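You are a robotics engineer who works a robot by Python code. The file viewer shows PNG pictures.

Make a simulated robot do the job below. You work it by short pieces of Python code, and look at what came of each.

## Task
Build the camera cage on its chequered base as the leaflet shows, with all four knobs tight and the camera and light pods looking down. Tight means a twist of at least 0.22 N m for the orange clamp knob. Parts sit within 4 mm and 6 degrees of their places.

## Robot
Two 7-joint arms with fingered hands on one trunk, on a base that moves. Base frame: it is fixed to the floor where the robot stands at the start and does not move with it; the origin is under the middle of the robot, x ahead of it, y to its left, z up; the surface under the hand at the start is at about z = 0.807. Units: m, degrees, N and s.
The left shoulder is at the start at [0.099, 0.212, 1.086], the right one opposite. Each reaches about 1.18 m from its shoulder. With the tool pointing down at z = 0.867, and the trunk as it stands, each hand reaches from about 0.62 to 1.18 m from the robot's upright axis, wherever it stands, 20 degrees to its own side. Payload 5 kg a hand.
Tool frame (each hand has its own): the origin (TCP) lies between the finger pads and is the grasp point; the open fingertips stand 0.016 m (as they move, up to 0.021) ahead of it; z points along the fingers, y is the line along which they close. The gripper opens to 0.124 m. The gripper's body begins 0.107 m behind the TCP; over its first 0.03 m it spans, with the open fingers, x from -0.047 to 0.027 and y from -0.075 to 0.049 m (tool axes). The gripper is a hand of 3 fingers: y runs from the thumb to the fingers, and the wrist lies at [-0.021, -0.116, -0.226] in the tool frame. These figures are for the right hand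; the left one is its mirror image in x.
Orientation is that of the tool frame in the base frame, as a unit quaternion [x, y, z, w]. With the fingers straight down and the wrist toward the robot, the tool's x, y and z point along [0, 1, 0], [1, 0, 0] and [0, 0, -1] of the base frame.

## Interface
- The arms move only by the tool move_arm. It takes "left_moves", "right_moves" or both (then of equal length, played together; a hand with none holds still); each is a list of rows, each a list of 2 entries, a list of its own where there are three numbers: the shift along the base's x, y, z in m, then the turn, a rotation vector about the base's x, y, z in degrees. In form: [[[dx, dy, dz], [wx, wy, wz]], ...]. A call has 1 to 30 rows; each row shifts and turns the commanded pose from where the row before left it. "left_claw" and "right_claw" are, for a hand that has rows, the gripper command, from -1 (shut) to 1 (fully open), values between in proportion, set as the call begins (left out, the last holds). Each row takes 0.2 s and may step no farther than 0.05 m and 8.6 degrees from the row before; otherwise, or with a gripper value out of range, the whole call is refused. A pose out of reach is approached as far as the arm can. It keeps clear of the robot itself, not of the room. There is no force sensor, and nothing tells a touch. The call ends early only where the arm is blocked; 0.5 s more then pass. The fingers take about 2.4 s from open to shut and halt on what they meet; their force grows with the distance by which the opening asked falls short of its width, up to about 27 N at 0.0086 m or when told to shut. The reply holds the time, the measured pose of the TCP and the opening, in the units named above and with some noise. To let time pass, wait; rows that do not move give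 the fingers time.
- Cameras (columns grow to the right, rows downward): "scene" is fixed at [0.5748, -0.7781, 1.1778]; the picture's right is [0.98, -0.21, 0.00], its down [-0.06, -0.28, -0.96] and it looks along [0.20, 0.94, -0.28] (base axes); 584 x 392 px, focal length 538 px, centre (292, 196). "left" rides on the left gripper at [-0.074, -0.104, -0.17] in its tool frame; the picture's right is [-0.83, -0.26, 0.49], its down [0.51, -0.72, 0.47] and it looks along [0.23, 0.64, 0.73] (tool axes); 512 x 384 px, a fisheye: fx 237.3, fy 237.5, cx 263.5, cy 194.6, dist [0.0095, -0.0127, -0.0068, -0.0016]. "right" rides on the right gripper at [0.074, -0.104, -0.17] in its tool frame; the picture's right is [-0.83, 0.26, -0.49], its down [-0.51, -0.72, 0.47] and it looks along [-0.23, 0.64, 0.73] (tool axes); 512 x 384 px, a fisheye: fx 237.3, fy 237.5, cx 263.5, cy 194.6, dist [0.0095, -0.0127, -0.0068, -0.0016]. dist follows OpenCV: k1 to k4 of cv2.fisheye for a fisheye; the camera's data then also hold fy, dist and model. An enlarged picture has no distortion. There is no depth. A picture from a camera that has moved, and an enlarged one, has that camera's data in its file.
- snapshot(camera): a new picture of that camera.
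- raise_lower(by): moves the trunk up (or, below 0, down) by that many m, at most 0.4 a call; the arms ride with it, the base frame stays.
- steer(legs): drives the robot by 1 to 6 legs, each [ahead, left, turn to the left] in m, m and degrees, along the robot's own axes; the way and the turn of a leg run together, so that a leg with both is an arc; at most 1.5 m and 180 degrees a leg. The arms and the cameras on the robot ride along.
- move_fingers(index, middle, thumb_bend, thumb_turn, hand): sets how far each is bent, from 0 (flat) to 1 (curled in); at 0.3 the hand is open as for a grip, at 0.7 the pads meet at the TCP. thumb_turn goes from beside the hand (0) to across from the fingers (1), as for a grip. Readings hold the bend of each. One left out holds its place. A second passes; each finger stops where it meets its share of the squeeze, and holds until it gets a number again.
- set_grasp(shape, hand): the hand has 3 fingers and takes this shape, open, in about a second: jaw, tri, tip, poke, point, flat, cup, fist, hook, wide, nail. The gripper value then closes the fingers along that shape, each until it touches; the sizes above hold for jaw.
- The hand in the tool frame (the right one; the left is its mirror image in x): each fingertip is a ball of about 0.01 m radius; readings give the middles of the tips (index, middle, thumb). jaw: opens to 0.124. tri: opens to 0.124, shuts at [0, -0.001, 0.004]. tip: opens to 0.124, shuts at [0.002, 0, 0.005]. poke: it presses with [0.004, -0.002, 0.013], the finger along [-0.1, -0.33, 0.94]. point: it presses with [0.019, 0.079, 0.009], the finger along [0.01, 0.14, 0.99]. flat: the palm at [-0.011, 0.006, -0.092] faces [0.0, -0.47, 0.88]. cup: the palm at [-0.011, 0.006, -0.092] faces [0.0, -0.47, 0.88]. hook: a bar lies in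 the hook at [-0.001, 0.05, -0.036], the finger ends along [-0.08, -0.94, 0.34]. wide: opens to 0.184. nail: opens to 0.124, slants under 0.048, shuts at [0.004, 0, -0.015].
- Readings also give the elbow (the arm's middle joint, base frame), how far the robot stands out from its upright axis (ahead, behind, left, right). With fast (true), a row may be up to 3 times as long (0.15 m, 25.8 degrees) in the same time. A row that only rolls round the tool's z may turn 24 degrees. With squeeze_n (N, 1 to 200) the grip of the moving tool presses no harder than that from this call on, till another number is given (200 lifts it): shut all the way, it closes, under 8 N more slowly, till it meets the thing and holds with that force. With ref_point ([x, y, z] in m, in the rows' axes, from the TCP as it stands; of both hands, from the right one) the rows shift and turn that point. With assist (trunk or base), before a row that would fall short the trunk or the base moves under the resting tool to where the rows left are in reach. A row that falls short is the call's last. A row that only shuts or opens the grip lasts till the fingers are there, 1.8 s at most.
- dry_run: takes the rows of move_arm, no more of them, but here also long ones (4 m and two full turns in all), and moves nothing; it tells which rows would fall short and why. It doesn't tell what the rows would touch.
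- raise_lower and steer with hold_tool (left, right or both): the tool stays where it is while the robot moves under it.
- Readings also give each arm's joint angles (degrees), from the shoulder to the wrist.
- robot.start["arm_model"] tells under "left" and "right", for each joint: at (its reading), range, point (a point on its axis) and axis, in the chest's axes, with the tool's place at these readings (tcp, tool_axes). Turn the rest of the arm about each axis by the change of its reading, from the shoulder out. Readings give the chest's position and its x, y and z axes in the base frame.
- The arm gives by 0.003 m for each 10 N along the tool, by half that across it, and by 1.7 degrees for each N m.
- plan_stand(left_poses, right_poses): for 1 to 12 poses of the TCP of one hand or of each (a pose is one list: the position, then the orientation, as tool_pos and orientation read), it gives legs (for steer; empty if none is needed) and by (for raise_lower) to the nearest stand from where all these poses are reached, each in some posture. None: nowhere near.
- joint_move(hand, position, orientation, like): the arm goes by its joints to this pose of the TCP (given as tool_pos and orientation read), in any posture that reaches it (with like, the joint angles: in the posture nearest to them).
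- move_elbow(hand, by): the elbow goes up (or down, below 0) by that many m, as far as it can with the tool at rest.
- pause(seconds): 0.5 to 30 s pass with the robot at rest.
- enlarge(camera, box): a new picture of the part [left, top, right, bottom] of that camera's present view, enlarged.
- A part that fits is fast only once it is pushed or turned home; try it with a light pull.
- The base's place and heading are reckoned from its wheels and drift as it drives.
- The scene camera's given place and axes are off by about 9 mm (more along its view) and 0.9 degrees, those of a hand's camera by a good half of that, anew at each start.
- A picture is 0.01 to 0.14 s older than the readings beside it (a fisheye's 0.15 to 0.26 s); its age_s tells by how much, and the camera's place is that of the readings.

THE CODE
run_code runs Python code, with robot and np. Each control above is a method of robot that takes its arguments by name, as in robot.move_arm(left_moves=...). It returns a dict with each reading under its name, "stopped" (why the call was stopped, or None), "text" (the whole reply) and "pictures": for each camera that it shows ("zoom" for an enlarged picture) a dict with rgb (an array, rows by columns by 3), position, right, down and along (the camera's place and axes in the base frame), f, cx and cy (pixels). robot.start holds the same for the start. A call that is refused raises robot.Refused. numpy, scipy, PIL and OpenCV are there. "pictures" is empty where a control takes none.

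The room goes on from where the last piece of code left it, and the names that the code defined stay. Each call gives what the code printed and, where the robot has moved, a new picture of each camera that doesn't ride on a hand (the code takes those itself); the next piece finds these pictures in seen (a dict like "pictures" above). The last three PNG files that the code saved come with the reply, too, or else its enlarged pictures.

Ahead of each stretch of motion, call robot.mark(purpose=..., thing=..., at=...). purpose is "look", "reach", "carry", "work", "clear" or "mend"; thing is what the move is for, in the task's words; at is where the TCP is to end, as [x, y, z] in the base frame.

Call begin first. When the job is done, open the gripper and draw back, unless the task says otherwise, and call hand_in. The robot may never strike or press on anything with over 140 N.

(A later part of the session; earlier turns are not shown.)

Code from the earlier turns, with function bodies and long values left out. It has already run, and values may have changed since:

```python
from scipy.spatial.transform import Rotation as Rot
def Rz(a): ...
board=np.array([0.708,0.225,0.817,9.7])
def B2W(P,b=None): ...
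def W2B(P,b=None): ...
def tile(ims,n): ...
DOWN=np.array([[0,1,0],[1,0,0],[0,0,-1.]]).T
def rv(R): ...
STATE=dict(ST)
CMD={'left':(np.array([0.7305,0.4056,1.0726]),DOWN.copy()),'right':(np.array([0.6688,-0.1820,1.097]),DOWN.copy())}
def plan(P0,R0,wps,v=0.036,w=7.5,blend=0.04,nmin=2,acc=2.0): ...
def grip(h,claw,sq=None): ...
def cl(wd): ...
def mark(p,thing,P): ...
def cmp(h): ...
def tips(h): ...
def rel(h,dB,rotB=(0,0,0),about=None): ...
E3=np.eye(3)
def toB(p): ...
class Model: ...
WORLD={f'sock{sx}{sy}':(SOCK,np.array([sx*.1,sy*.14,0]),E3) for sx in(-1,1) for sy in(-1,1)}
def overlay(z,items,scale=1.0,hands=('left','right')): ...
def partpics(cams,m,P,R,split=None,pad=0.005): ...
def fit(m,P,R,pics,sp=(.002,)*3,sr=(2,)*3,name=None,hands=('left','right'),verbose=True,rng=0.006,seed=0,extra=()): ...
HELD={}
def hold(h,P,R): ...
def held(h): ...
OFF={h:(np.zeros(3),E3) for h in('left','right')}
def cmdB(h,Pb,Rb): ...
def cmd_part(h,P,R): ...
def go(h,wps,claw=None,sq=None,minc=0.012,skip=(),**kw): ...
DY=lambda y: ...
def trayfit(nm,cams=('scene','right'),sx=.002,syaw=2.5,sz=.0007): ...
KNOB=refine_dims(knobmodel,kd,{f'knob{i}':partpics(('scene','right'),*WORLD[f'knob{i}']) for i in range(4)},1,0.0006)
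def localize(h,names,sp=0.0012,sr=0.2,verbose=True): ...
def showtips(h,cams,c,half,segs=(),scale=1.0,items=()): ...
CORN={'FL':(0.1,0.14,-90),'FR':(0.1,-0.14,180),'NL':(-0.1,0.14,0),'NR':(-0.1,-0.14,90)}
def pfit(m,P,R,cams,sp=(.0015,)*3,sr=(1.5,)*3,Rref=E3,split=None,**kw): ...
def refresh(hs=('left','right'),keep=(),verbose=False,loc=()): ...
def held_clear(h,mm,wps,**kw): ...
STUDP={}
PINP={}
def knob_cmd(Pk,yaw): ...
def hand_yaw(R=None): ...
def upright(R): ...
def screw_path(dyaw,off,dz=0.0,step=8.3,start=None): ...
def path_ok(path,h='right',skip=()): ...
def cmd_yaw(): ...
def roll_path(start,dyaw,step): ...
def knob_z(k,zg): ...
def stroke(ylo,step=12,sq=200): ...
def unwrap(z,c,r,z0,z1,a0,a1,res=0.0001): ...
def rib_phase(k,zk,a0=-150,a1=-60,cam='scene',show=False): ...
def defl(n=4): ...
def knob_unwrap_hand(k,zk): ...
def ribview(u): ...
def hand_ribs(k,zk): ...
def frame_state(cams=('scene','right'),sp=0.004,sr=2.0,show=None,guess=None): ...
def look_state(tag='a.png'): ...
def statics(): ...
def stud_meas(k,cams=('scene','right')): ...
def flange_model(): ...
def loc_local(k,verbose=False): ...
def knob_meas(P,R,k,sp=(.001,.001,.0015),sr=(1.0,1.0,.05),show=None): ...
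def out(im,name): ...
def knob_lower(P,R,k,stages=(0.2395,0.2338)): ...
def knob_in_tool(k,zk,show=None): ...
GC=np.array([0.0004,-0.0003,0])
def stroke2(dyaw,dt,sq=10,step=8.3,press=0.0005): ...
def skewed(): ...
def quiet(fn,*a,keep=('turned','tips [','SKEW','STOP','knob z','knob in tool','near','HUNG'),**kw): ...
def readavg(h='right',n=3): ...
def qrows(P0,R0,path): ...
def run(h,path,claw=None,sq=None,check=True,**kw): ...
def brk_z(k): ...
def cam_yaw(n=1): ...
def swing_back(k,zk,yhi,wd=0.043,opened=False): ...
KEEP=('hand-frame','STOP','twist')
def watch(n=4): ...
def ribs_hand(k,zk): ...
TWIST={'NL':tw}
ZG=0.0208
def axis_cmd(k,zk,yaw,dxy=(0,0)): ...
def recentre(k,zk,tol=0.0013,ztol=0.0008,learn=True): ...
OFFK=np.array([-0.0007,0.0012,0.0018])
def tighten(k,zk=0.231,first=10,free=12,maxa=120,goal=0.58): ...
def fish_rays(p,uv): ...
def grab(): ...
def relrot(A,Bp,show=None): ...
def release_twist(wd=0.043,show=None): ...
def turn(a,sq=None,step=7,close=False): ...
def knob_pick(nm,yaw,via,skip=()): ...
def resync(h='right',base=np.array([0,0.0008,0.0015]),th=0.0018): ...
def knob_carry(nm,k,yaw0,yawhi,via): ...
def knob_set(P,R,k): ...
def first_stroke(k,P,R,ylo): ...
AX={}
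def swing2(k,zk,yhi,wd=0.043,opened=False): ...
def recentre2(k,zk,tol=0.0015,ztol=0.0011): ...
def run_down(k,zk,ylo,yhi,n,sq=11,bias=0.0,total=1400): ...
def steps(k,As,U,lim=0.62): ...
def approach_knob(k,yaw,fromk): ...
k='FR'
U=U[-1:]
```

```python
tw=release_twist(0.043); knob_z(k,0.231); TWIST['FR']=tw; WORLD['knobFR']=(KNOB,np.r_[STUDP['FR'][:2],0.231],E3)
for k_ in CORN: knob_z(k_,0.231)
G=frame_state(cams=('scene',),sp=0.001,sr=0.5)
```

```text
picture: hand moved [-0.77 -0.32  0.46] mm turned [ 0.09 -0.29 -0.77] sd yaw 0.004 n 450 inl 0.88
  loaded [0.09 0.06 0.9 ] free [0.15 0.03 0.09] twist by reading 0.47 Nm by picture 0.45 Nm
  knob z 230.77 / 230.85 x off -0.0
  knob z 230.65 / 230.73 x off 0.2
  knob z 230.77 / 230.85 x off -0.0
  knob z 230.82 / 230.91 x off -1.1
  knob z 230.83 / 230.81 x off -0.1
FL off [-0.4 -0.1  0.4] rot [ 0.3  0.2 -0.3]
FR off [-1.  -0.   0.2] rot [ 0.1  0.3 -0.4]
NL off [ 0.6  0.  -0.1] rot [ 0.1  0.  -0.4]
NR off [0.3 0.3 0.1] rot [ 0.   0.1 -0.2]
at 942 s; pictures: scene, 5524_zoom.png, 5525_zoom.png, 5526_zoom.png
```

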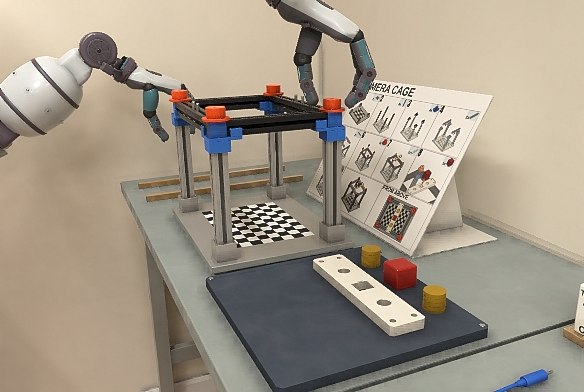

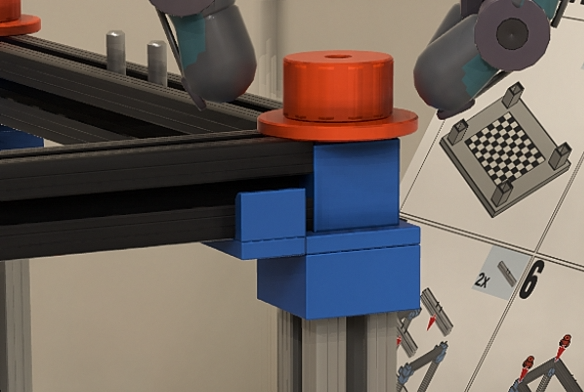

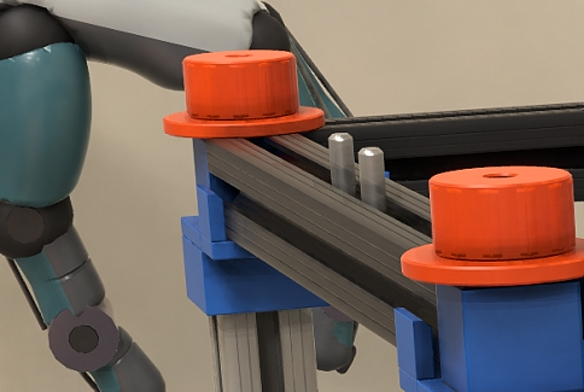

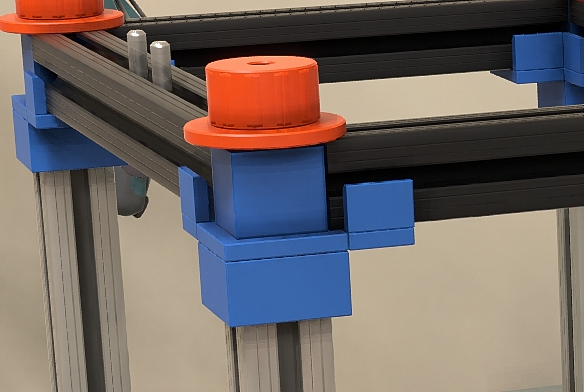

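```python
k='NL'
def approach_knob(k,yaw,fromk,purpose='work'):
    resync(); OFFK[:]=OFF['right'][0]@Rz(board[3]); g=axis_cmd(k,0.231,yaw)
    mark('reach','orange knob',g[0])
    go('right',[rel('right',[0,0,0.04]),(g[0]+[0,0,0.04],g[1]),(g[0]+[0,0,0.022],g[1])],skip=('knob'+k,'knob'+fromk),blend=0.015)
    WORLD.pop('knob'+k); d,dt=knob_in_tool(k,0.231)
    e=d[:2]-(DY(cmd_yaw())@GC)[:2]
    run('right',plan(*CMD['right'],[rel('right',np.r_[e*0.85,-0.006]),rel('right',np.r_[e*0.85,ZG+0.0004-dt[2]])],v=0.012))
    AX[k]=CMD['right'][0]-[0,0,0.231]; dt=recentre2(k,0.231,0.0016,0.0012); mark(purpose,'orange knob',CMD['right'][0]); return dt
def steps(k,As,U,lim=0.62):
    for a in As:
        turn(a,step=6); d,u=quiet(ribs_hand,k,0.231,keep=KEEP); U.append(u); t=np.array(STATE['right_fingertips'])
        if abs(d[0])>0.0028 or abs(t[2,0])>0.0045 or STATE['right_grip_width']<0.016: print('skew'); break
        if cam_yaw()[0][0][2]>lim: print('wrist gives'); break
    out(tile(U[-8:],4),'a.png')
approach_knob(k,40,'FR')
run('right',[CMD['right']],claw=-1,sq=26,check=False)
d,u=quiet(ribs_hand,k,0.231,keep=KEEP); U=[u]
steps(k,(16,6,5),U,lim=0.88)
```

```text
sim 13 rows q [113   3 -92  98  64 -62  52] err 0.0000 margin 26 elbow [-0.25 -0.39  0.52] [('brkFR', (0.087, 'hand')), ('brkNL', (0.094, 'hand')), ('barF', (0.102, 'hand'))]
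right t 944.6 tcpB [-97.4 138.4 273.1] read-cmd [1.3 0.3 0.4] [-0.29 -0.1  -0.03] w 0.0426 elbowB [-0.25 -0.39  0.52] q [114   3 -93  98  65 -62  53]
  off stud [ 0.3 -0.5] scene-only x -1.0 z 230.9 231.0 tilt [0.1 0.1] tips [[0.0121, 0.0308, 0.005], [-0.0114, 0.0308, 0.005], [0.0001, -0.0333, 0.0043]]
  knob in tool [ 1.3  0.4 43.6] board [ -0.4   1.3 -43.6]
right t 946.3 tcpB [-99.2 139.5 251.2] read-cmd [-0.6  0.4  0.9] [-0.19 -0.16 -0.03] w 0.0426 elbowB [-0.25 -0.39  0.51] q [113   3 -95  98  63 -61  54]
  off stud [ 0.3 -0.3] scene-only x -0.7 z 230.8 230.9 tilt [-0.  -0.2] tips [[0.0121, 0.0308, 0.005], [-0.0114, 0.0308, 0.005], [0.0001, -0.0333, 0.0043]]
  knob in tool [ 1.   0.5 21.8] board [ -0.2   1.1 -21.8]
  yaw 39.9 hand-frame: knob in tool [ 0.9  0.9 21.6] off [ 0.4 -0.3] wrist [-0.14 -0.1  -0.15] w 0.021 tips [[0.0122, 0.0188, 0.0055], [-0.0136, 0.0164, 0.004], [-0.0002, -0.023, 0.0031]]
   twist reading at once 0.27
  yaw 24.3 hand-frame: knob in tool [ 0.3  1.  21. ] off [ 0.7 -0.7] wrist [-0.02 -0.25  0.33] w 0.0197 tips [[0.0127, 0.0172, 0.0038], [-0.0144, 0.0171, 0.0039], [-0.0034, -0.0207, 0.0028]]
   twist reading at once 0.44
  yaw 18.7 hand-frame: knob in tool [-0.3  1.5 22. ] off [ 0.5 -0.8] wrist [ 0.2  -0.26  0.51] w 0.0188 tips [[0.0137, 0.0185, 0.0054], [-0.0133, 0.0172, 0.004], [-0.0037, -0.0211, 0.003]]
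   twist reading at once 0.66
  yaw 13.8 hand-frame: knob in tool [-0.1  1.7 21.7] off [ 0.6 -0.6] wrist [ 0.11 -0.21  0.65] w 0.0187 tips [[0.0126, 0.0172, 0.0058], [-0.0133, 0.0172, 0.004], [-0.0024, -0.0214, 0.0031]]
at 953 s; pictures: scene, a.png
```

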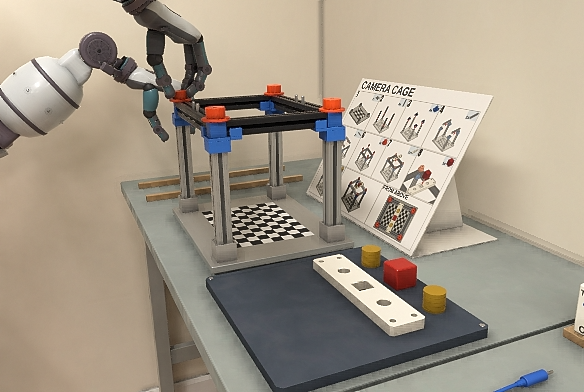

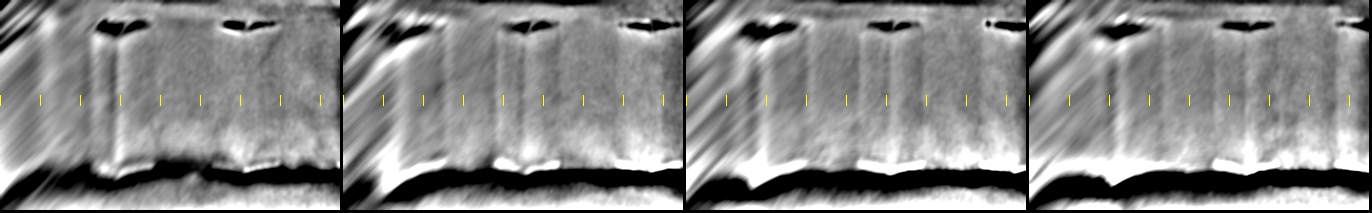

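```python
tw=release_twist(0.043); knob_z(k,0.231); TWIST['NL']=tw; WORLD['knobNL']=(KNOB,np.r_[STUDP['NL'][:2],0.231],E3)
```

```text
picture: hand moved [-0.6  -1.59  0.33] mm turned [ 0.16 -0.05 -0.64] sd yaw 0.007 n 205 inl 0.46
  loaded [ 0.11 -0.21  0.65] free [-0.08 -0.11  0.12] twist by reading 0.31 Nm by picture 0.38 Nm
  knob z 230.68 / 230.99 x off -1.2
at 955 s; pictures: scene, 5665_zoom.png, 5666_zoom.png, 5675_zoom.png
```

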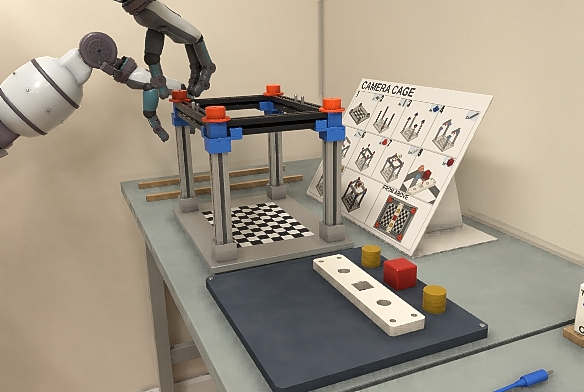

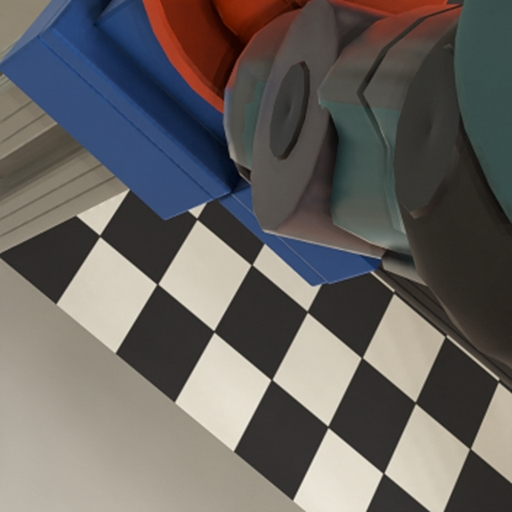

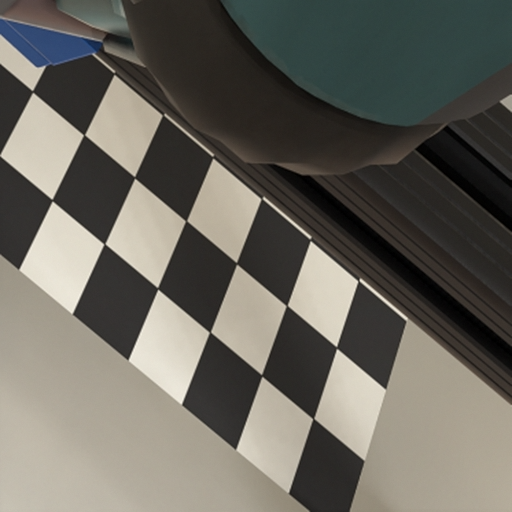

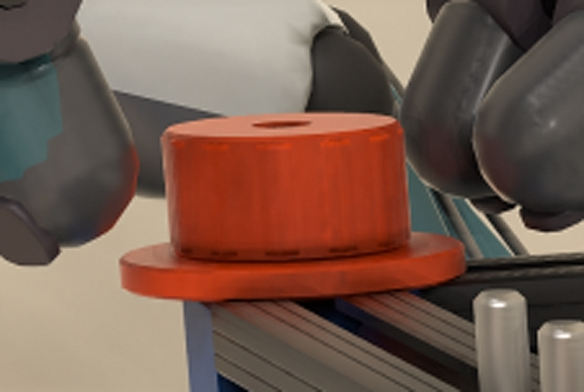

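```python
resync(); mB,PB,RB=WORLD['bridge']
def bridge_grasp(dz=0.0,dy=-0.041,z=0.0168):
    mB,PB,RB=WORLD['bridge']; return cmdB('right',PB+RB@[0,dy,0]+[0,0,z+dz],RB@DOWN)
mark('clear','orange knob',rel('right',[0,0,0.04])[0]); w=[rel('right',[0,0,0.045]),cmdB('right',np.array([0.02,-0.33,0.295]),DY(3)),bridge_grasp(0.12),bridge_grasp(0.04)]
mark('reach','white bridge',bridge_grasp()[0])
go('right',w,claw=cl(0.059),sq=200,skip=('knobNL',),blend=0.025)
refresh(['right'],loc=('none',)); localize('right',statics()+['bridge','cube','pod0','pod1'],sp=0.0015,sr=0.22); resync(); cmp('right'); print(STATE['right_fingertips'],STATE['right_grip_width'])
out(tile(showtips('right',('scene','right'),PB+[0.005,-0.041,0.035],[.06,.04,.04],scale=1.5),2),'a.png')
```

```text
 sim 24 rows q [ 99  42 -99  92  49 -49  57] err 0.0000 margin 21 elbow [-0.41 -0.67  0.41] [('brkNL', (0.086, 'hand')), ('cube', (0.094, 'hand')), ('barL', (0.099, 'hand'))]
right t 960.5 tcpB [  47.2 -390.3   58.4] read-cmd [1.1 0.9 3.3] [-0.04  0.14  0.13] w 0.0575 elbowB [-0.4  -0.67  0.42] q [ 100   42 -100   91   50  -48   58]
right no board: readings used
fit cam right P [ -56.8 -316.5  227.7] dP [-0.4 -0.4 -0.2] dR [-0.15 -0.02  0.19] sd [0.19 0.34 0.28] [0.06 0.06 0.04] n [136, 196, 283, 470, 105, 101, 19] inl 0.79 score 0.272
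right true tcpB [  47.1 -388.9   55.9] true-cmd [1.  2.3 0.7] [0.09 0.02 0.09]
[[0.0131, 0.0386, 0.0056], [-0.0119, 0.039, 0.0049], [-0.0001, -0.0405, 0.0028]] 0.0575
tips [[85.6, -375.6, 50.2], [86.2, -400.6, 50.8], [6.6, -389.2, 53.2]]
at 961 s; pictures: scene, a.png
```

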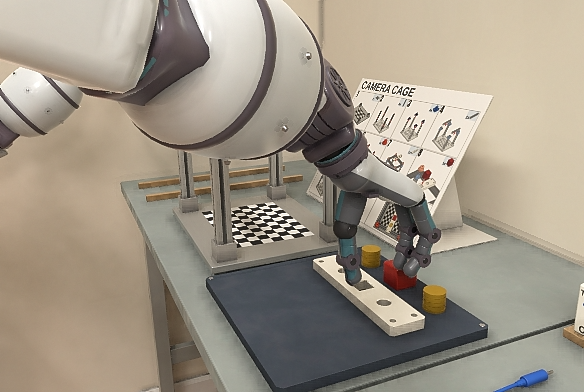

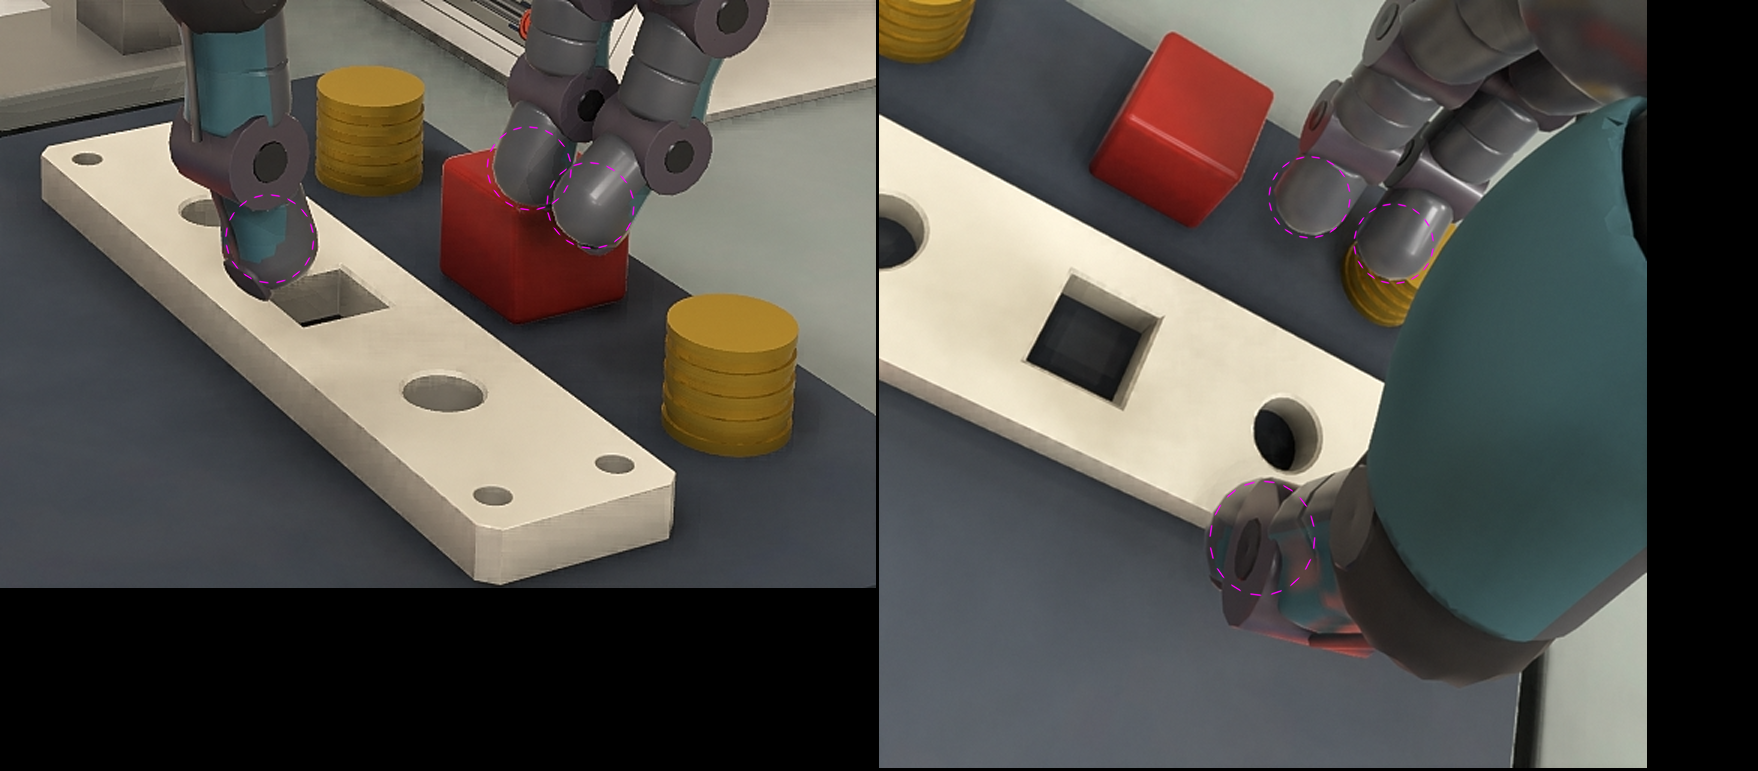

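```python
TM=np.array([-0.0122,0.0388,0.005]); RH=RB@Rot.from_rotvec([np.radians(24),0,0]).as_matrix()@DOWN
def hook_pose(dx,z): return cmdB('right',np.r_[PB[:2]+(RB@[dx,0,0])[:2],z]-RH@TM,RH)
mark('reach','white bridge',hook_pose(-0.001,0.0155)[0])
go('right',[hook_pose(-0.001,0.045),hook_pose(-0.001,0.030)],skip=('bridge',),v=0.02,w=6)
refresh(['right'],loc=('none',)); localize('right',statics()+['bridge','cube','pod0','pod1'],sp=0.0015,sr=0.22); cmp('right')
out(tile(showtips('right',('scene','right'),PB+[0.005,0,0.025],[.04,.035,.03],scale=1.5),2),'a.png'); print(np.round(PB*1000,1))
```

```text
sim 7 rows q [ 93  48 -97  95  61 -30  58] err 0.0000 margin 47 elbow [-0.45 -0.7   0.38] [('cube', (0.087, 'hand')), ('pod1', (0.097, 'hand')), ('tray', (0.098, 'hand'))]
right t 962.8 tcpB [   4.9 -343.5   41.3] read-cmd [ 1.4 -1.1  2.6] [-0.04  0.01 -0.02] w 0.0575 elbowB [-0.45 -0.69  0.38] q [ 92  48 -96  94  61 -30  57]
fit cam right P [-100.  -344.7  226.4] dP [0.4 0.1 0.1] dR [-0.01  0.09 -0.01] sd [0.11 0.08 0.14] [0.02 0.03 0.01] n [126, 122, 146, 617, 196, 251, 689, 472, 348, 21, 124] inl 0.69 score 0.257
right true tcpB [   3.4 -342.3   40.3] true-cmd [-0.1  0.1  1.5] [ 0.02  0.05 -0.05]
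tips [[41.8, -327.6, 40.4], [42.5, -350.7, 30.9], [-37.1, -341.7, 37.7]]
[  44.5 -348.6   -0.8]
at 963 s; pictures: scene, a.png
```

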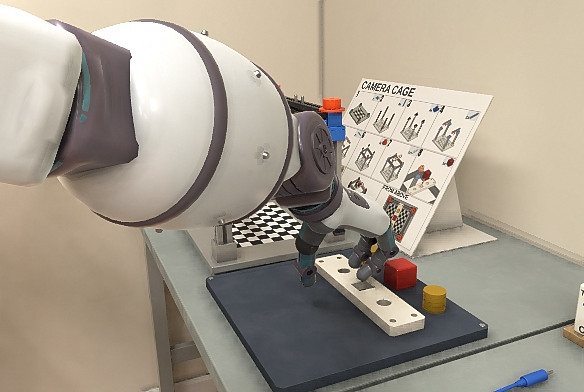

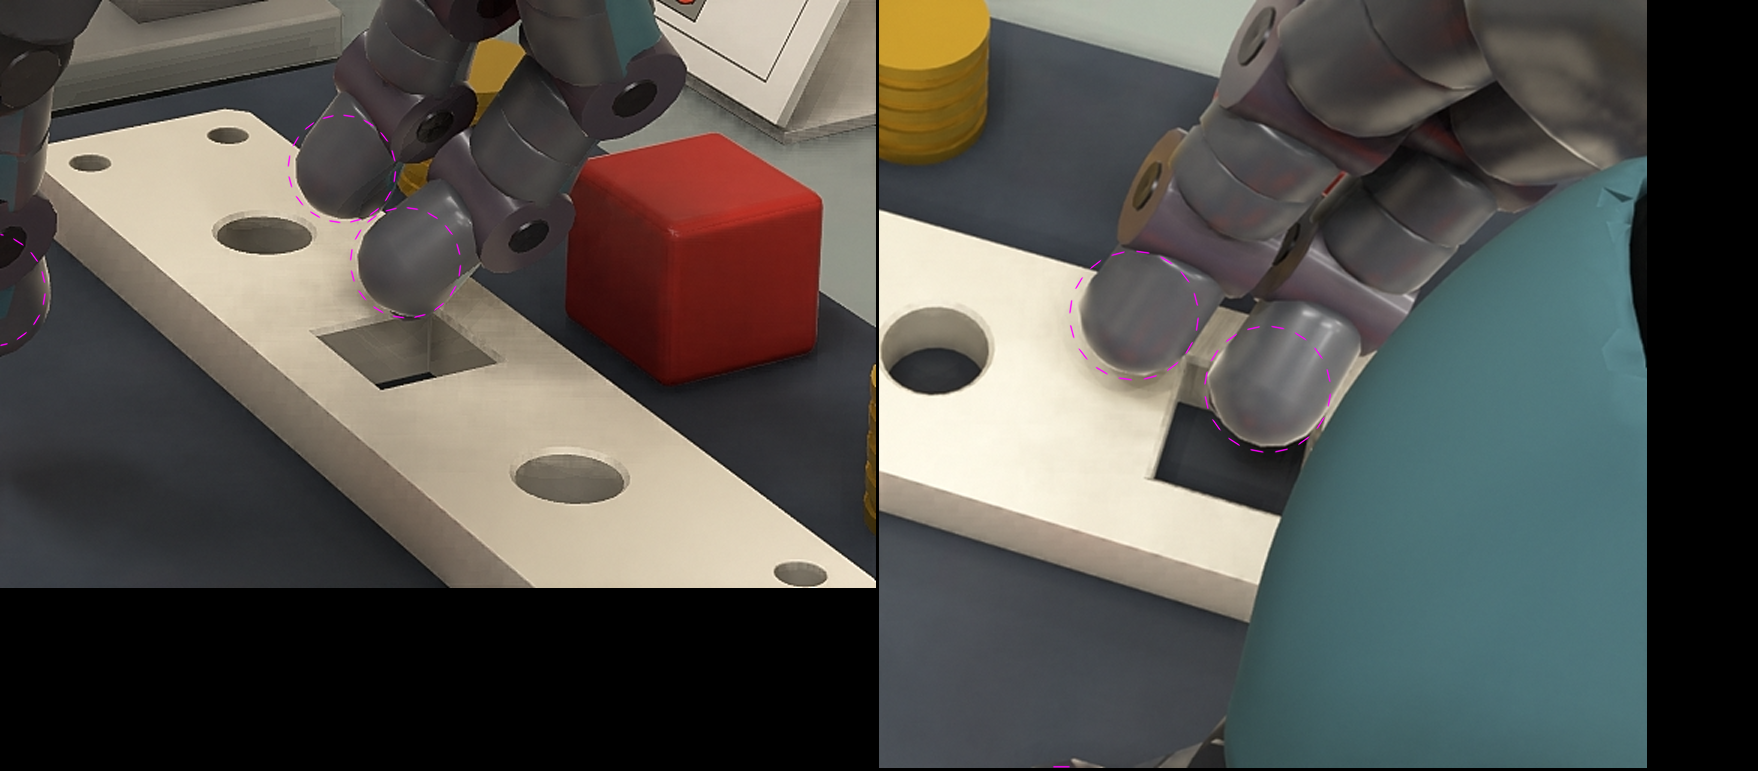

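```python
A0=rel('right',[-0.0003,0.002,-0.005]); A=rel('right',[-0.0003,0.002,-0.0146])
run('right',plan(*CMD['right'],[A0,A],v=0.005))
Bq=rel('right',RB@[-0.028,0,0]); mark('work','white bridge',Bq[0])
run('right',plan(*CMD['right'],[Bq],v=0.004))
refresh(['right'],loc=('none',)); WORLD.pop('bridge'); localize('right',statics()+['cube','pod0','pod1'],sp=0.0015,sr=0.22)
WORLD['bridge']=(mB,PB+RB@[-0.026,0,0],RB); ims=trayfit('bridge',sx=0.003,syaw=4,sz=0.0003); out(tile(ims,2),'a.png'); cmp('right')
```

```text
right t 964.5 tcpB [   3.7 -341.4   24.7] read-cmd [ 0.4 -0.9  0.6] [-0.04  0.01 -0.02] w 0.0575 elbowB [-0.45 -0.69  0.37] q [ 91  47 -96  94  60 -30  57]
right t 966.7 tcpB [ -23.6 -340.9   24.6] read-cmd [ 1.2 -0.   0.5] [ 0.05 -0.1   0.05] w 0.0578 elbowB [-0.47 -0.71  0.37] q [ 90  50 -96  98  56 -30  61]
fit cam right P [-128.9 -343.4  209.9] dP [-0.   0.2 -0.2] dR [-0.01 -0.   -0.02] sd [0.11 0.08 0.16] [0.02 0.03 0.01] n [115, 114, 146, 240, 194, 1126, 767, 704, 42, 93] inl 0.66 score 0.222
fit bridge P [  21.8 -346.8   -0.8] dP [3.3 2.2 0. ] dR [-0.   -0.05  4.33] sd [0.16 0.2  0.16] [0.05 0.09 0.07] n [363, 193] inl 0.78 score 0.366
  yaw 5.2
right true tcpB [ -25.1 -339.8   25.2] true-cmd [-0.4  1.   1. ] [-0.02  0.01 -0.04]
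at 967 s; pictures: scene, a.png
```

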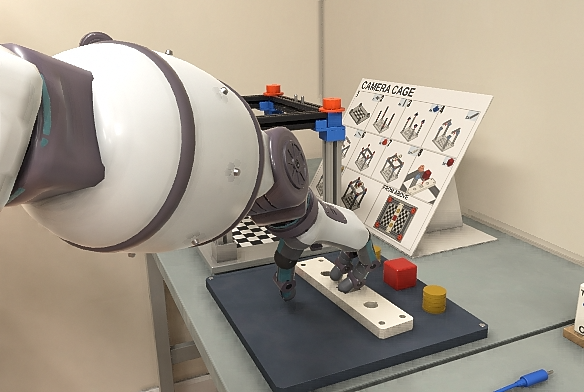

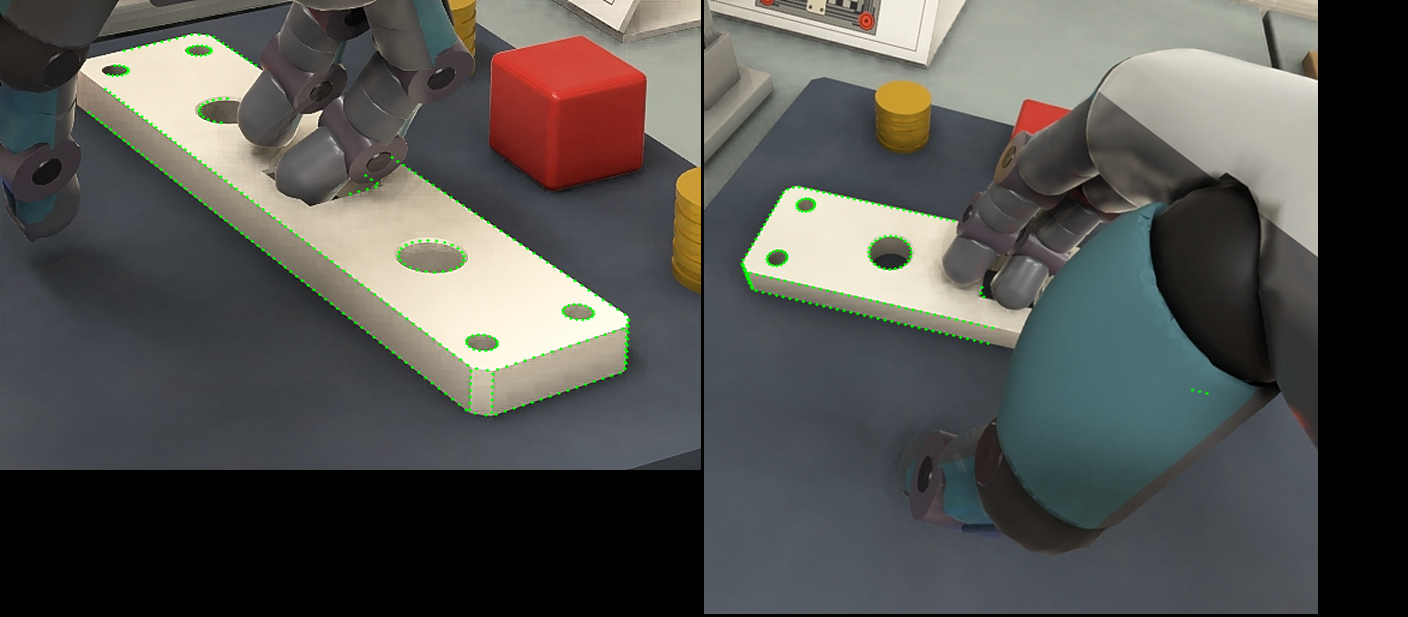

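```python
mB,PB,RB=WORLD['bridge']
def bridge_grasp(dz=0.0,z=0.0166):
    mB,PB,RB=WORLD['bridge']; return cmdB('right',PB+RB@[0.0005,0,0]+[0,0,z+dz],RB@DOWN)
mark('reach','white bridge',bridge_grasp()[0])
go('right',[rel('right',[0.003,0,0.018]),bridge_grasp(0.03),bridge_grasp(0.018)],skip=('bridge',),v=0.016,w=6,blend=0.008)
refresh(['right'],loc=('none',)); localize('right',statics()+['bridge','cube','pod0','pod1'],sp=0.0015,sr=0.22); cmp('right')
ims=trayfit('bridge',sx=0.001,syaw=1,sz=0.0003); mB,PB,RB=WORLD['bridge']
T=(W2B(tips('right'))-PB)@RB; print('tips in bridge frame',np.round(T*1000,1))
out(tile(showtips('right',('scene','right'),PB+[0.015,0,0.025],[.065,.035,.03],scale=1.5),2),'a.png')
```

```text
sim 8 rows q [ 97  41 -99  95  45 -48  58] err 0.0000 margin 45 elbow [-0.4  -0.66  0.4 ] [('cube', (0.078, 'hand')), ('tray', (0.089, 'hand')), ('knobNR', (0.098, 'hand'))]
right t 969.2 tcpB [  22.7 -348.8   33.5] read-cmd [ 0.1 -1.   0.7] [-0.07  0.22  0.01] w 0.0593 elbowB [-0.41 -0.66  0.39] q [ 97  41 -99  94  46 -48  58]
fit cam right P [ -87.4 -284.5  204.7] dP [-1.   0.4 -0. ] dR [ 0.03 -0.08 -0.18] sd [0.25 0.32 0.31] [0.06 0.08 0.04] n [128, 142, 211, 450, 19, 93] inl 0.66 score 0.246
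right true tcpB [  23.3 -346.6   34. ] true-cmd [0.6 1.2 1.2] [-0.1   0.14  0.22]
fit bridge P [  21.  -347.    -0.9] dP [-0.8 -0.1 -0.1] dR [-0.08 -0.05 -0.06] sd [0.1  0.11 0.11] [0.06 0.09 0.06] n [375, 338] inl 0.67 score 0.310
  yaw 5.14
tips in bridge frame [[ 40.9  13.4  29.2]
 [ 41.6 -12.8  30.7]
 [-38.2  -0.2  32.3]]
tips [[60.5, -329.9, 28.3], [63.5, -356.0, 29.8], [-17.0, -350.6, 31.3]]
at 970 s; pictures: scene, a.png
```

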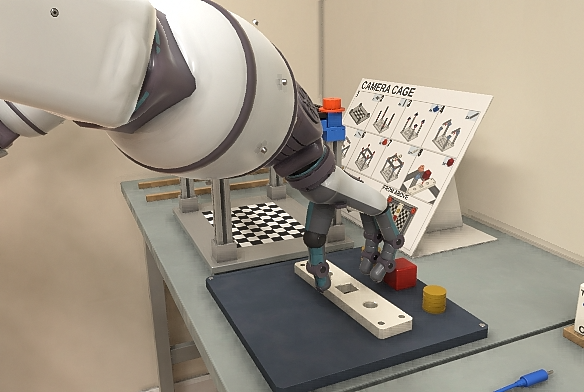

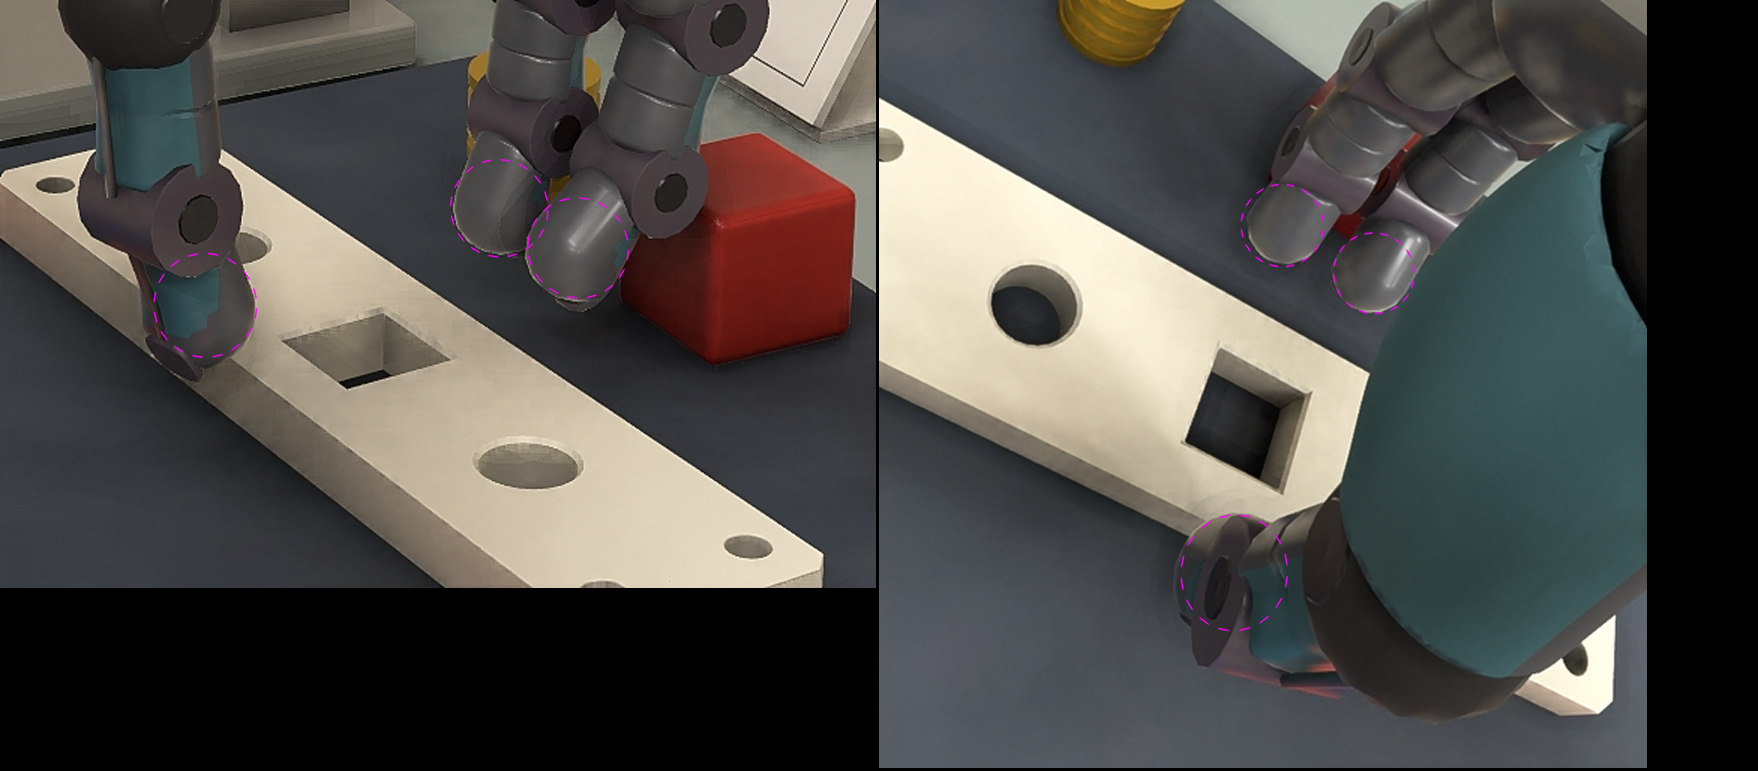

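```python
run('right',plan(*CMD['right'],[rel('right',[-0.0016,0,-0.004]),rel('right',[-0.0016,0,-0.0195])],v=0.006))
grip('right',-1,sq=20); print(STATE['right_fingertips']); assert 0.042<STATE['right_grip_width']<0.056
mark('carry','white bridge',B2W(np.array([0,0,0.246])))
run('right',plan(*CMD['right'],[rel('right',[0,0,0.02])],v=0.005))
refresh(['right'],loc=('none',)); WORLD.pop('bridge'); WORLD['_b']=(mB,PB+[0,0,0.019],RB); localize('right',statics()+['cube','pod0','pod1'],sp=0.0015,sr=0.22); WORLD.pop('_b'); cmp('right')
P,R,pics=pfit(mB,PB+[0,0,0.019],RB,('scene','right'),sp=(.0015,.001,.0015),sr=(2,2,1.5),split=2,Rref=RB); hold('right',P,R); print(HELD['right'][0],STATE['right_fingertips'])
print('tips in bridge frame',np.round((W2B(tips('right'))-P)@R*1000,1))
out(tile([overlay(z,[(mB,P,R)],1.0) for z in pics],2),'a.png')
```

```text
right t 971.3 tcpB [  20.9 -347.3   14.2] read-cmd [-0.2  0.5  0.9] [-0.08  0.06  0.01] w 0.0595 elbowB [-0.4  -0.66  0.39] q [  96   40 -100   94   44  -47   59]
right t 972.0 tcpB [  20.8 -347.1   14.5] read-cmd [-0.2  0.7  1.2] [0.01 0.14 0.01] w 0.0494 elbowB [-0.4  -0.66  0.39] q [  96   40 -100   94   44  -47   59]
[[0.0122, 0.0321, 0.0053], [-0.0131, 0.0325, 0.0049], [0.0004, -0.0354, 0.0033]]
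right t 973.6 tcpB [  21.3 -346.4   34.3] read-cmd [0.2 1.5 1. ] [0.01 0.14 0.01] w 0.0406 elbowB [-0.4  -0.66  0.39] q [  97   41 -100   95   46  -48   58]
fit cam right P [ -89.7 -281.7  204.3] dP [-0.3  0.6  0. ] dR [-0.15 -0.01 -0.03] sd [0.34 0.4  0.46] [0.08 0.11 0.07] n [497, 128, 140, 211, 33, 93] inl 0.72 score 0.219
right true tcpB [  21.1 -346.3   34.3] true-cmd [0.  1.5 1. ] [0.06 0.06 0.04]
fit None P [  20.2 -346.9   18.4] dP [-0.8  0.1  0.3] dR [-0.58  0.03  1.04] sd [0.08 0.08 0.08] [0.05 0.13 0.05] n [246, 141, 125, 204] inl 0.75 score 0.355
  rot err [-0.58  0.03  1.04]
[-0.0005 -0.0009  0.0159] [[0.0124, 0.0288, 0.0053], [-0.0125, 0.0301, 0.0039], [-0.0001, -0.0305, 0.0027]]
tips in bridge frame [[ 29.9  12.3  10.8]
 [ 30.8 -12.7  11.9]
 [-29.6   0.7  13.2]]
at 974 s; pictures: scene, a.png
```

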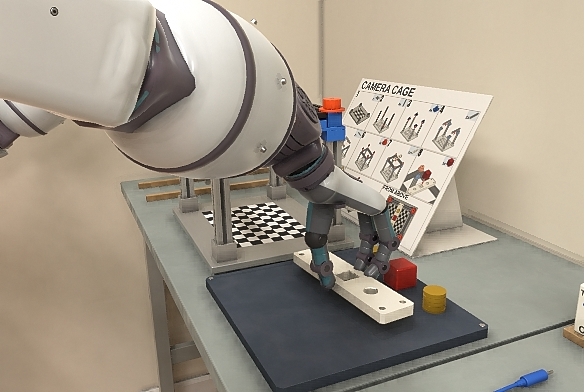

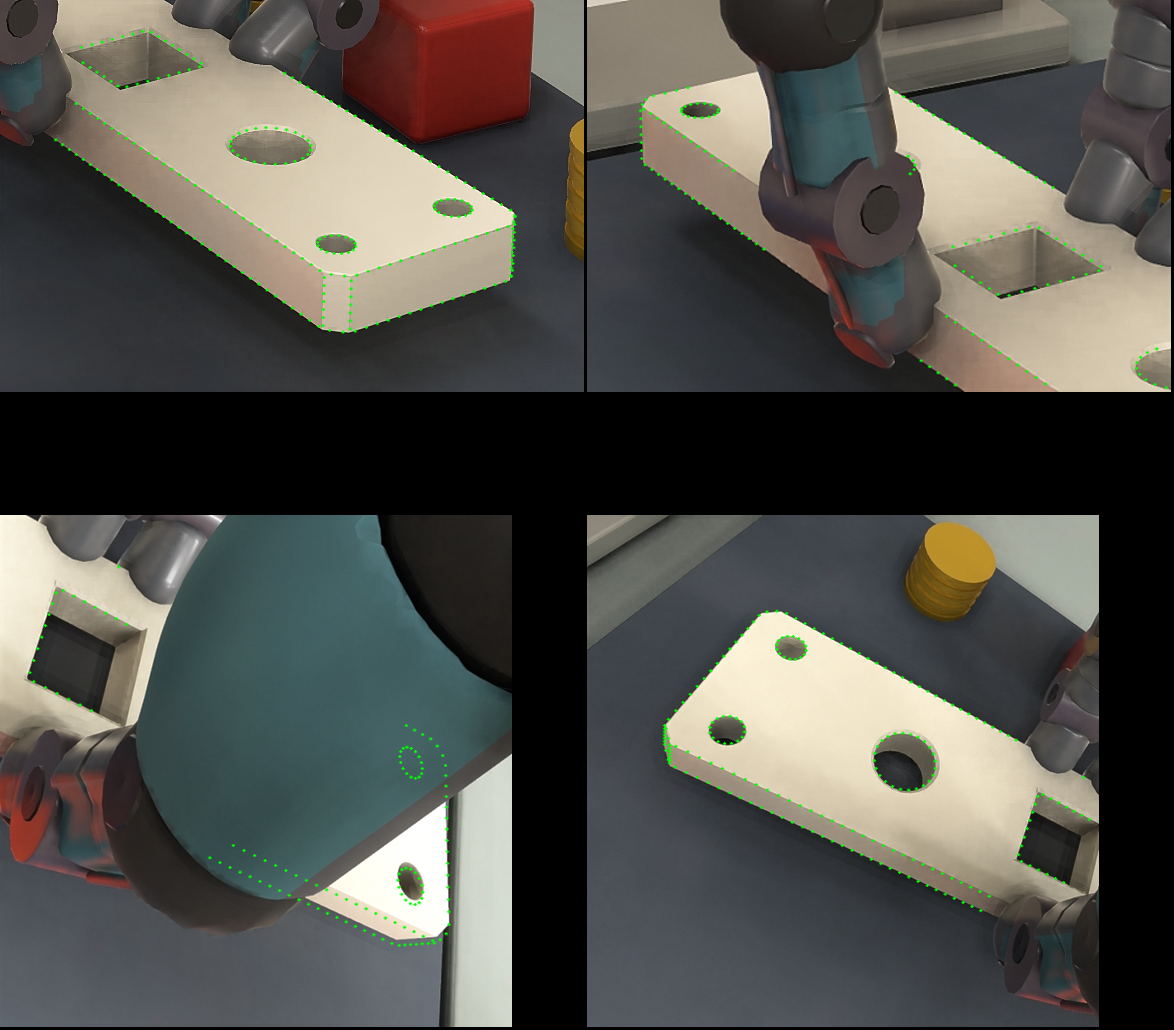

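```python
run('right',[CMD['right']],sq=11); watch(3)
refresh(['right'],loc=('none',)); WORLD['_b']=(mB,P,R); localize('right',statics()+['cube','pod0','pod1'],sp=0.0015,sr=0.22); WORLD.pop('_b')
P,R,pics=pfit(mB,P,R,('scene','right'),sp=(.001,.001,.001),sr=(1,1,1),split=2,Rref=RB); hold('right',P,R); print(HELD['right'][0])
print('tips in bridge frame',np.round((W2B(tips('right'))-P)@R*1000,1))
```

```text
right t 974.8 tcpB [  21.1 -346.3   33.8] read-cmd [-0.   1.5  0.5] [0.01 0.14 0.01] w 0.0411 elbowB [-0.4  -0.66  0.39] q [  97   41 -100   95   46  -48   58]
  t 975.3 w 0.0405 [[0.0124, 0.0288, 0.0053], [-0.0123, 0.0302, 0.0047], [0.0016, -0.0322, 0.0049]] [0.57, 0.57, 0.57, 1.0] wrist [-0.01  0.15  0.02]
  t 975.8 w 0.0407 [[0.0124, 0.0288, 0.0053], [-0.0123, 0.0302, 0.0047], [0.0016, -0.0322, 0.0049]] [0.57, 0.57, 0.57, 1.0] wrist [-0.01  0.15  0.02]
  t 976.3 w 0.0406 [[0.0124, 0.0288, 0.0053], [-0.0123, 0.0302, 0.0047], [0.0016, -0.0322, 0.0049]] [0.57, 0.57, 0.57, 1.0] wrist [-0.01  0.15  0.02]
fit cam right P [ -89.6 -281.6  204.4] dP [-0.1  0.6  0.2] dR [-0.16  0.04 -0.03] sd [0.34 0.39 0.47] [0.08 0.11 0.07] n [506, 127, 141, 210, 33, 93] inl 0.73 score 0.218
fit None P [  20.4 -346.1   17.6] dP [ 0.2  0.7 -0.8] dR [ 1.11 -0.17 -0.62] sd [0.07 0.07 0.08] [0.05 0.14 0.04] n [250, 132, 127, 204] inl 0.81 score 0.396
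  rot err [ 0.53 -0.14  0.42]
[ 0.0001 -0.0007  0.0163]
tips in bridge frame [[ 29.6  12.2  10.8]
 [ 30.8 -12.5  11.6]
 [-31.5   1.7  11.5]]
at 977 s; pictures: scene, 5796_zoom.png, 5797_zoom.png, 5798_zoom.png
```

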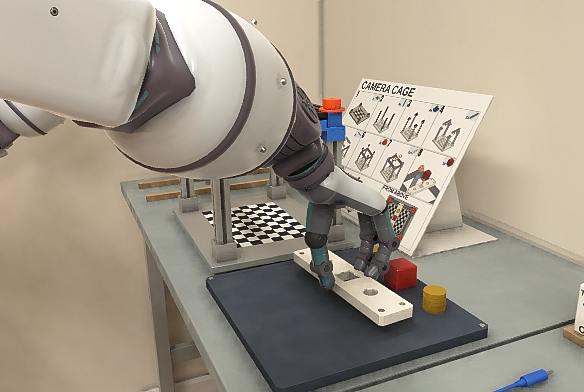

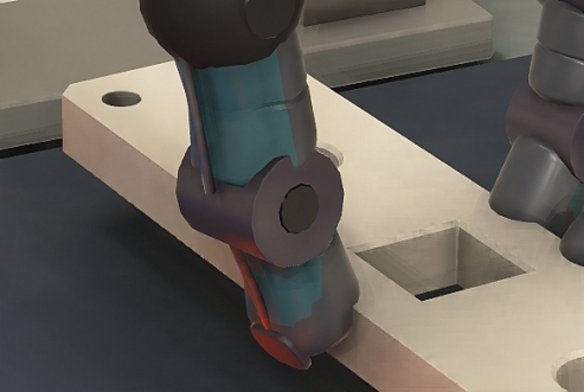

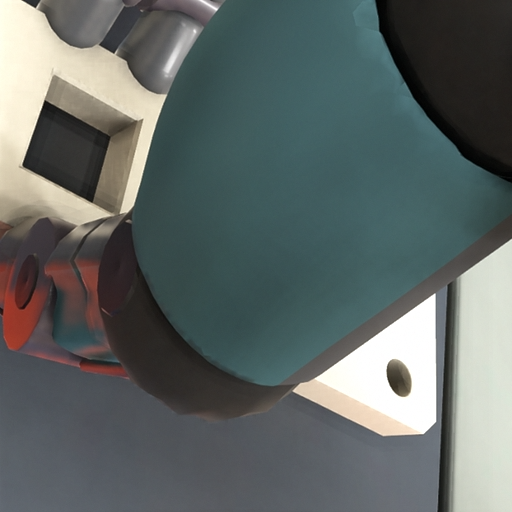

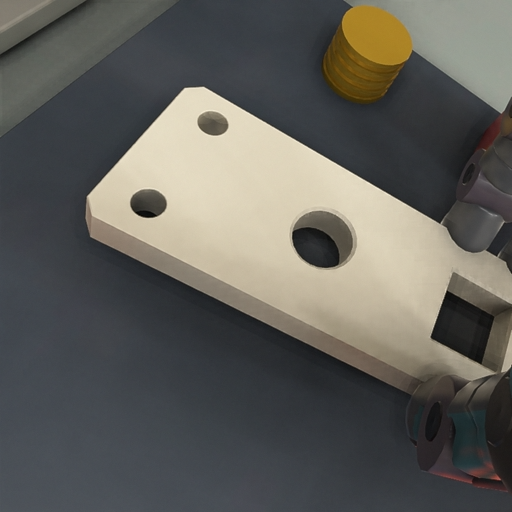

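```python
RT=Rz(90); PTB=np.array([0.0,-0.0003,0.2300])
w=[cmd_part('right',P+[0,0,0.05],Rz(6)),cmd_part('right',np.array([0.012,-0.335,0.235]),Rz(65)),cmd_part('right',np.array([0.005,-0.26,0.282]),Rz(90)),cmd_part('right',np.array([0,-0.02,0.282]),RT),cmd_part('right',PTB+[0,0,0.022],RT)]
assert held_clear('right',mB,w[:-1],v=0.028,w=6)>0.015
mark('carry','white bridge',cmd_part('right',PTB,RT)[0])
go('right',w,v=0.028,w=6,acc=3)
print(STATE['right_fingertips'])
def loc_cage(held_item=None):
    refresh(['right'],loc=('none',))
    if held_item: WORLD['_h']=held_item
    localize('right',[n for n in WORLD if n.startswith(('sock','post','brk','bar'))],sp=0.0015,sr=0.22,verbose=False); WORLD.pop('_h',None)
loc_cage(); resync(); cmp('right'); P,R=held('right')
P,R,pics=pfit(mB,P,R,('scene','right'),sp=(.002,.002,.002),sr=(1.5,1.5,1.5),split=2,Rref=RT)
def pins_meas(extra,show=None):
    ims=[]
    for nm in('barN','barF'):
        m=Model(); 
        for s in(-1,1): m.cyl((0,s*0.016),0.003,0.001,0.011,step=0.001); m.circle((0,s*0.016,0.012),0.002,1,n=12,w=0.5)
        m.done(); P0=(PINP[nm,1]+PINP[nm,-1])/2; P0[2]=0.2303; pc=partpics(('scene','right'),m,P0,E3)
        Pp,_=fit(m,P0,E3,pc,sp=(.001,.001,.0002),sr=(.05,.05,.1),name='pins'+nm,rng=0.003,extra=extra)
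        for s in(-1,1): PINP[nm,s]=Pp+[0,s*0.016,0]
        ims+=[overlay(z,[(m,Pp,E3)]+list(extra),0.75) for z in pc]
    a,b=[(PINP[nm,1]+PINP[nm,-1])/2 for nm in('barN','barF')]; d=b-a
    if show: out(tile(ims,4),show)
    print('  span %.1f'%(np.linalg.norm(d)*1000)); return np.r_[(a+b)[:2]/2,0.2300],Rz(90+np.degrees(np.arctan2(d[1],d[0])))
PTB,RT=pins_meas([(mB,P,R)],'b.png'); print(np.round(PTB*1000,1),np.degrees(rv(RT)))
out(tile([overlay(z,[(mB,P,R)],1.0) for z in pics],2),'a.png')
```

```text
held clear (np.float64(0.0332), 'knobFR', array([ 0.  , -0.11,  0.3 ]))
 sim 28 rows q [111  12 -90  76 113 -60 -41] err 0.0000 margin 35 elbow [-0.26 -0.46  0.5 ] [('cube', (0.087, 'hand')), ('knobNR', (0.096, 'hand')), ('brkNR', (0.101, 'hand'))]
right t 983.0 tcpB [ -0.1  -0.1 269.8] read-cmd [-0.1  1.   2.1] [-0.17  0.03 -0.1 ] w 0.0406 elbowB [-0.26 -0.46  0.49] q [110  11 -89  76 112 -61 -41]
[[0.0124, 0.0288, 0.0053], [-0.0123, 0.0302, 0.0047], [-0.0002, -0.0324, 0.0038]]
right true tcpB [  1.5  -1.1 268.5] true-cmd [1.5 0.1 0.7] [ 0.4  -0.12 -0.66]
fit None P [  0.7  -2.3 253.1] dP [-0.8 -0.6  0.9] dR [-0.28  0.29  0.25] sd [0.11 0.07 0.05] [0.11 0.04 0.05] n [130, 153, 128, 207] inl 0.67 score 0.281
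  rot err [ 0.03  0.15 -0.51]
fit pinsbarN P [-100.1   -0.1  230.2] dP [-0.4 -0.2 -0.1] dR [-0.    0.    0.03] sd [0.21 0.9  0.15] [0.05 0.05 0.09] n [64] inl 0.98 score 0.277
fit pinsbarF P [ 99.8  -0.9 230.2] dP [ 0.1 -0.3 -0.1] dR [0.   0.   0.02] sd [0.37 0.85 0.15] [0.05 0.05 0.1 ] n [64] inl 0.94 score 0.336
  span 199.8
[ -0.2  -0.5 230. ] [ 0.      0.     89.7457]
at 984 s; pictures: scene, b.png, a.png
```

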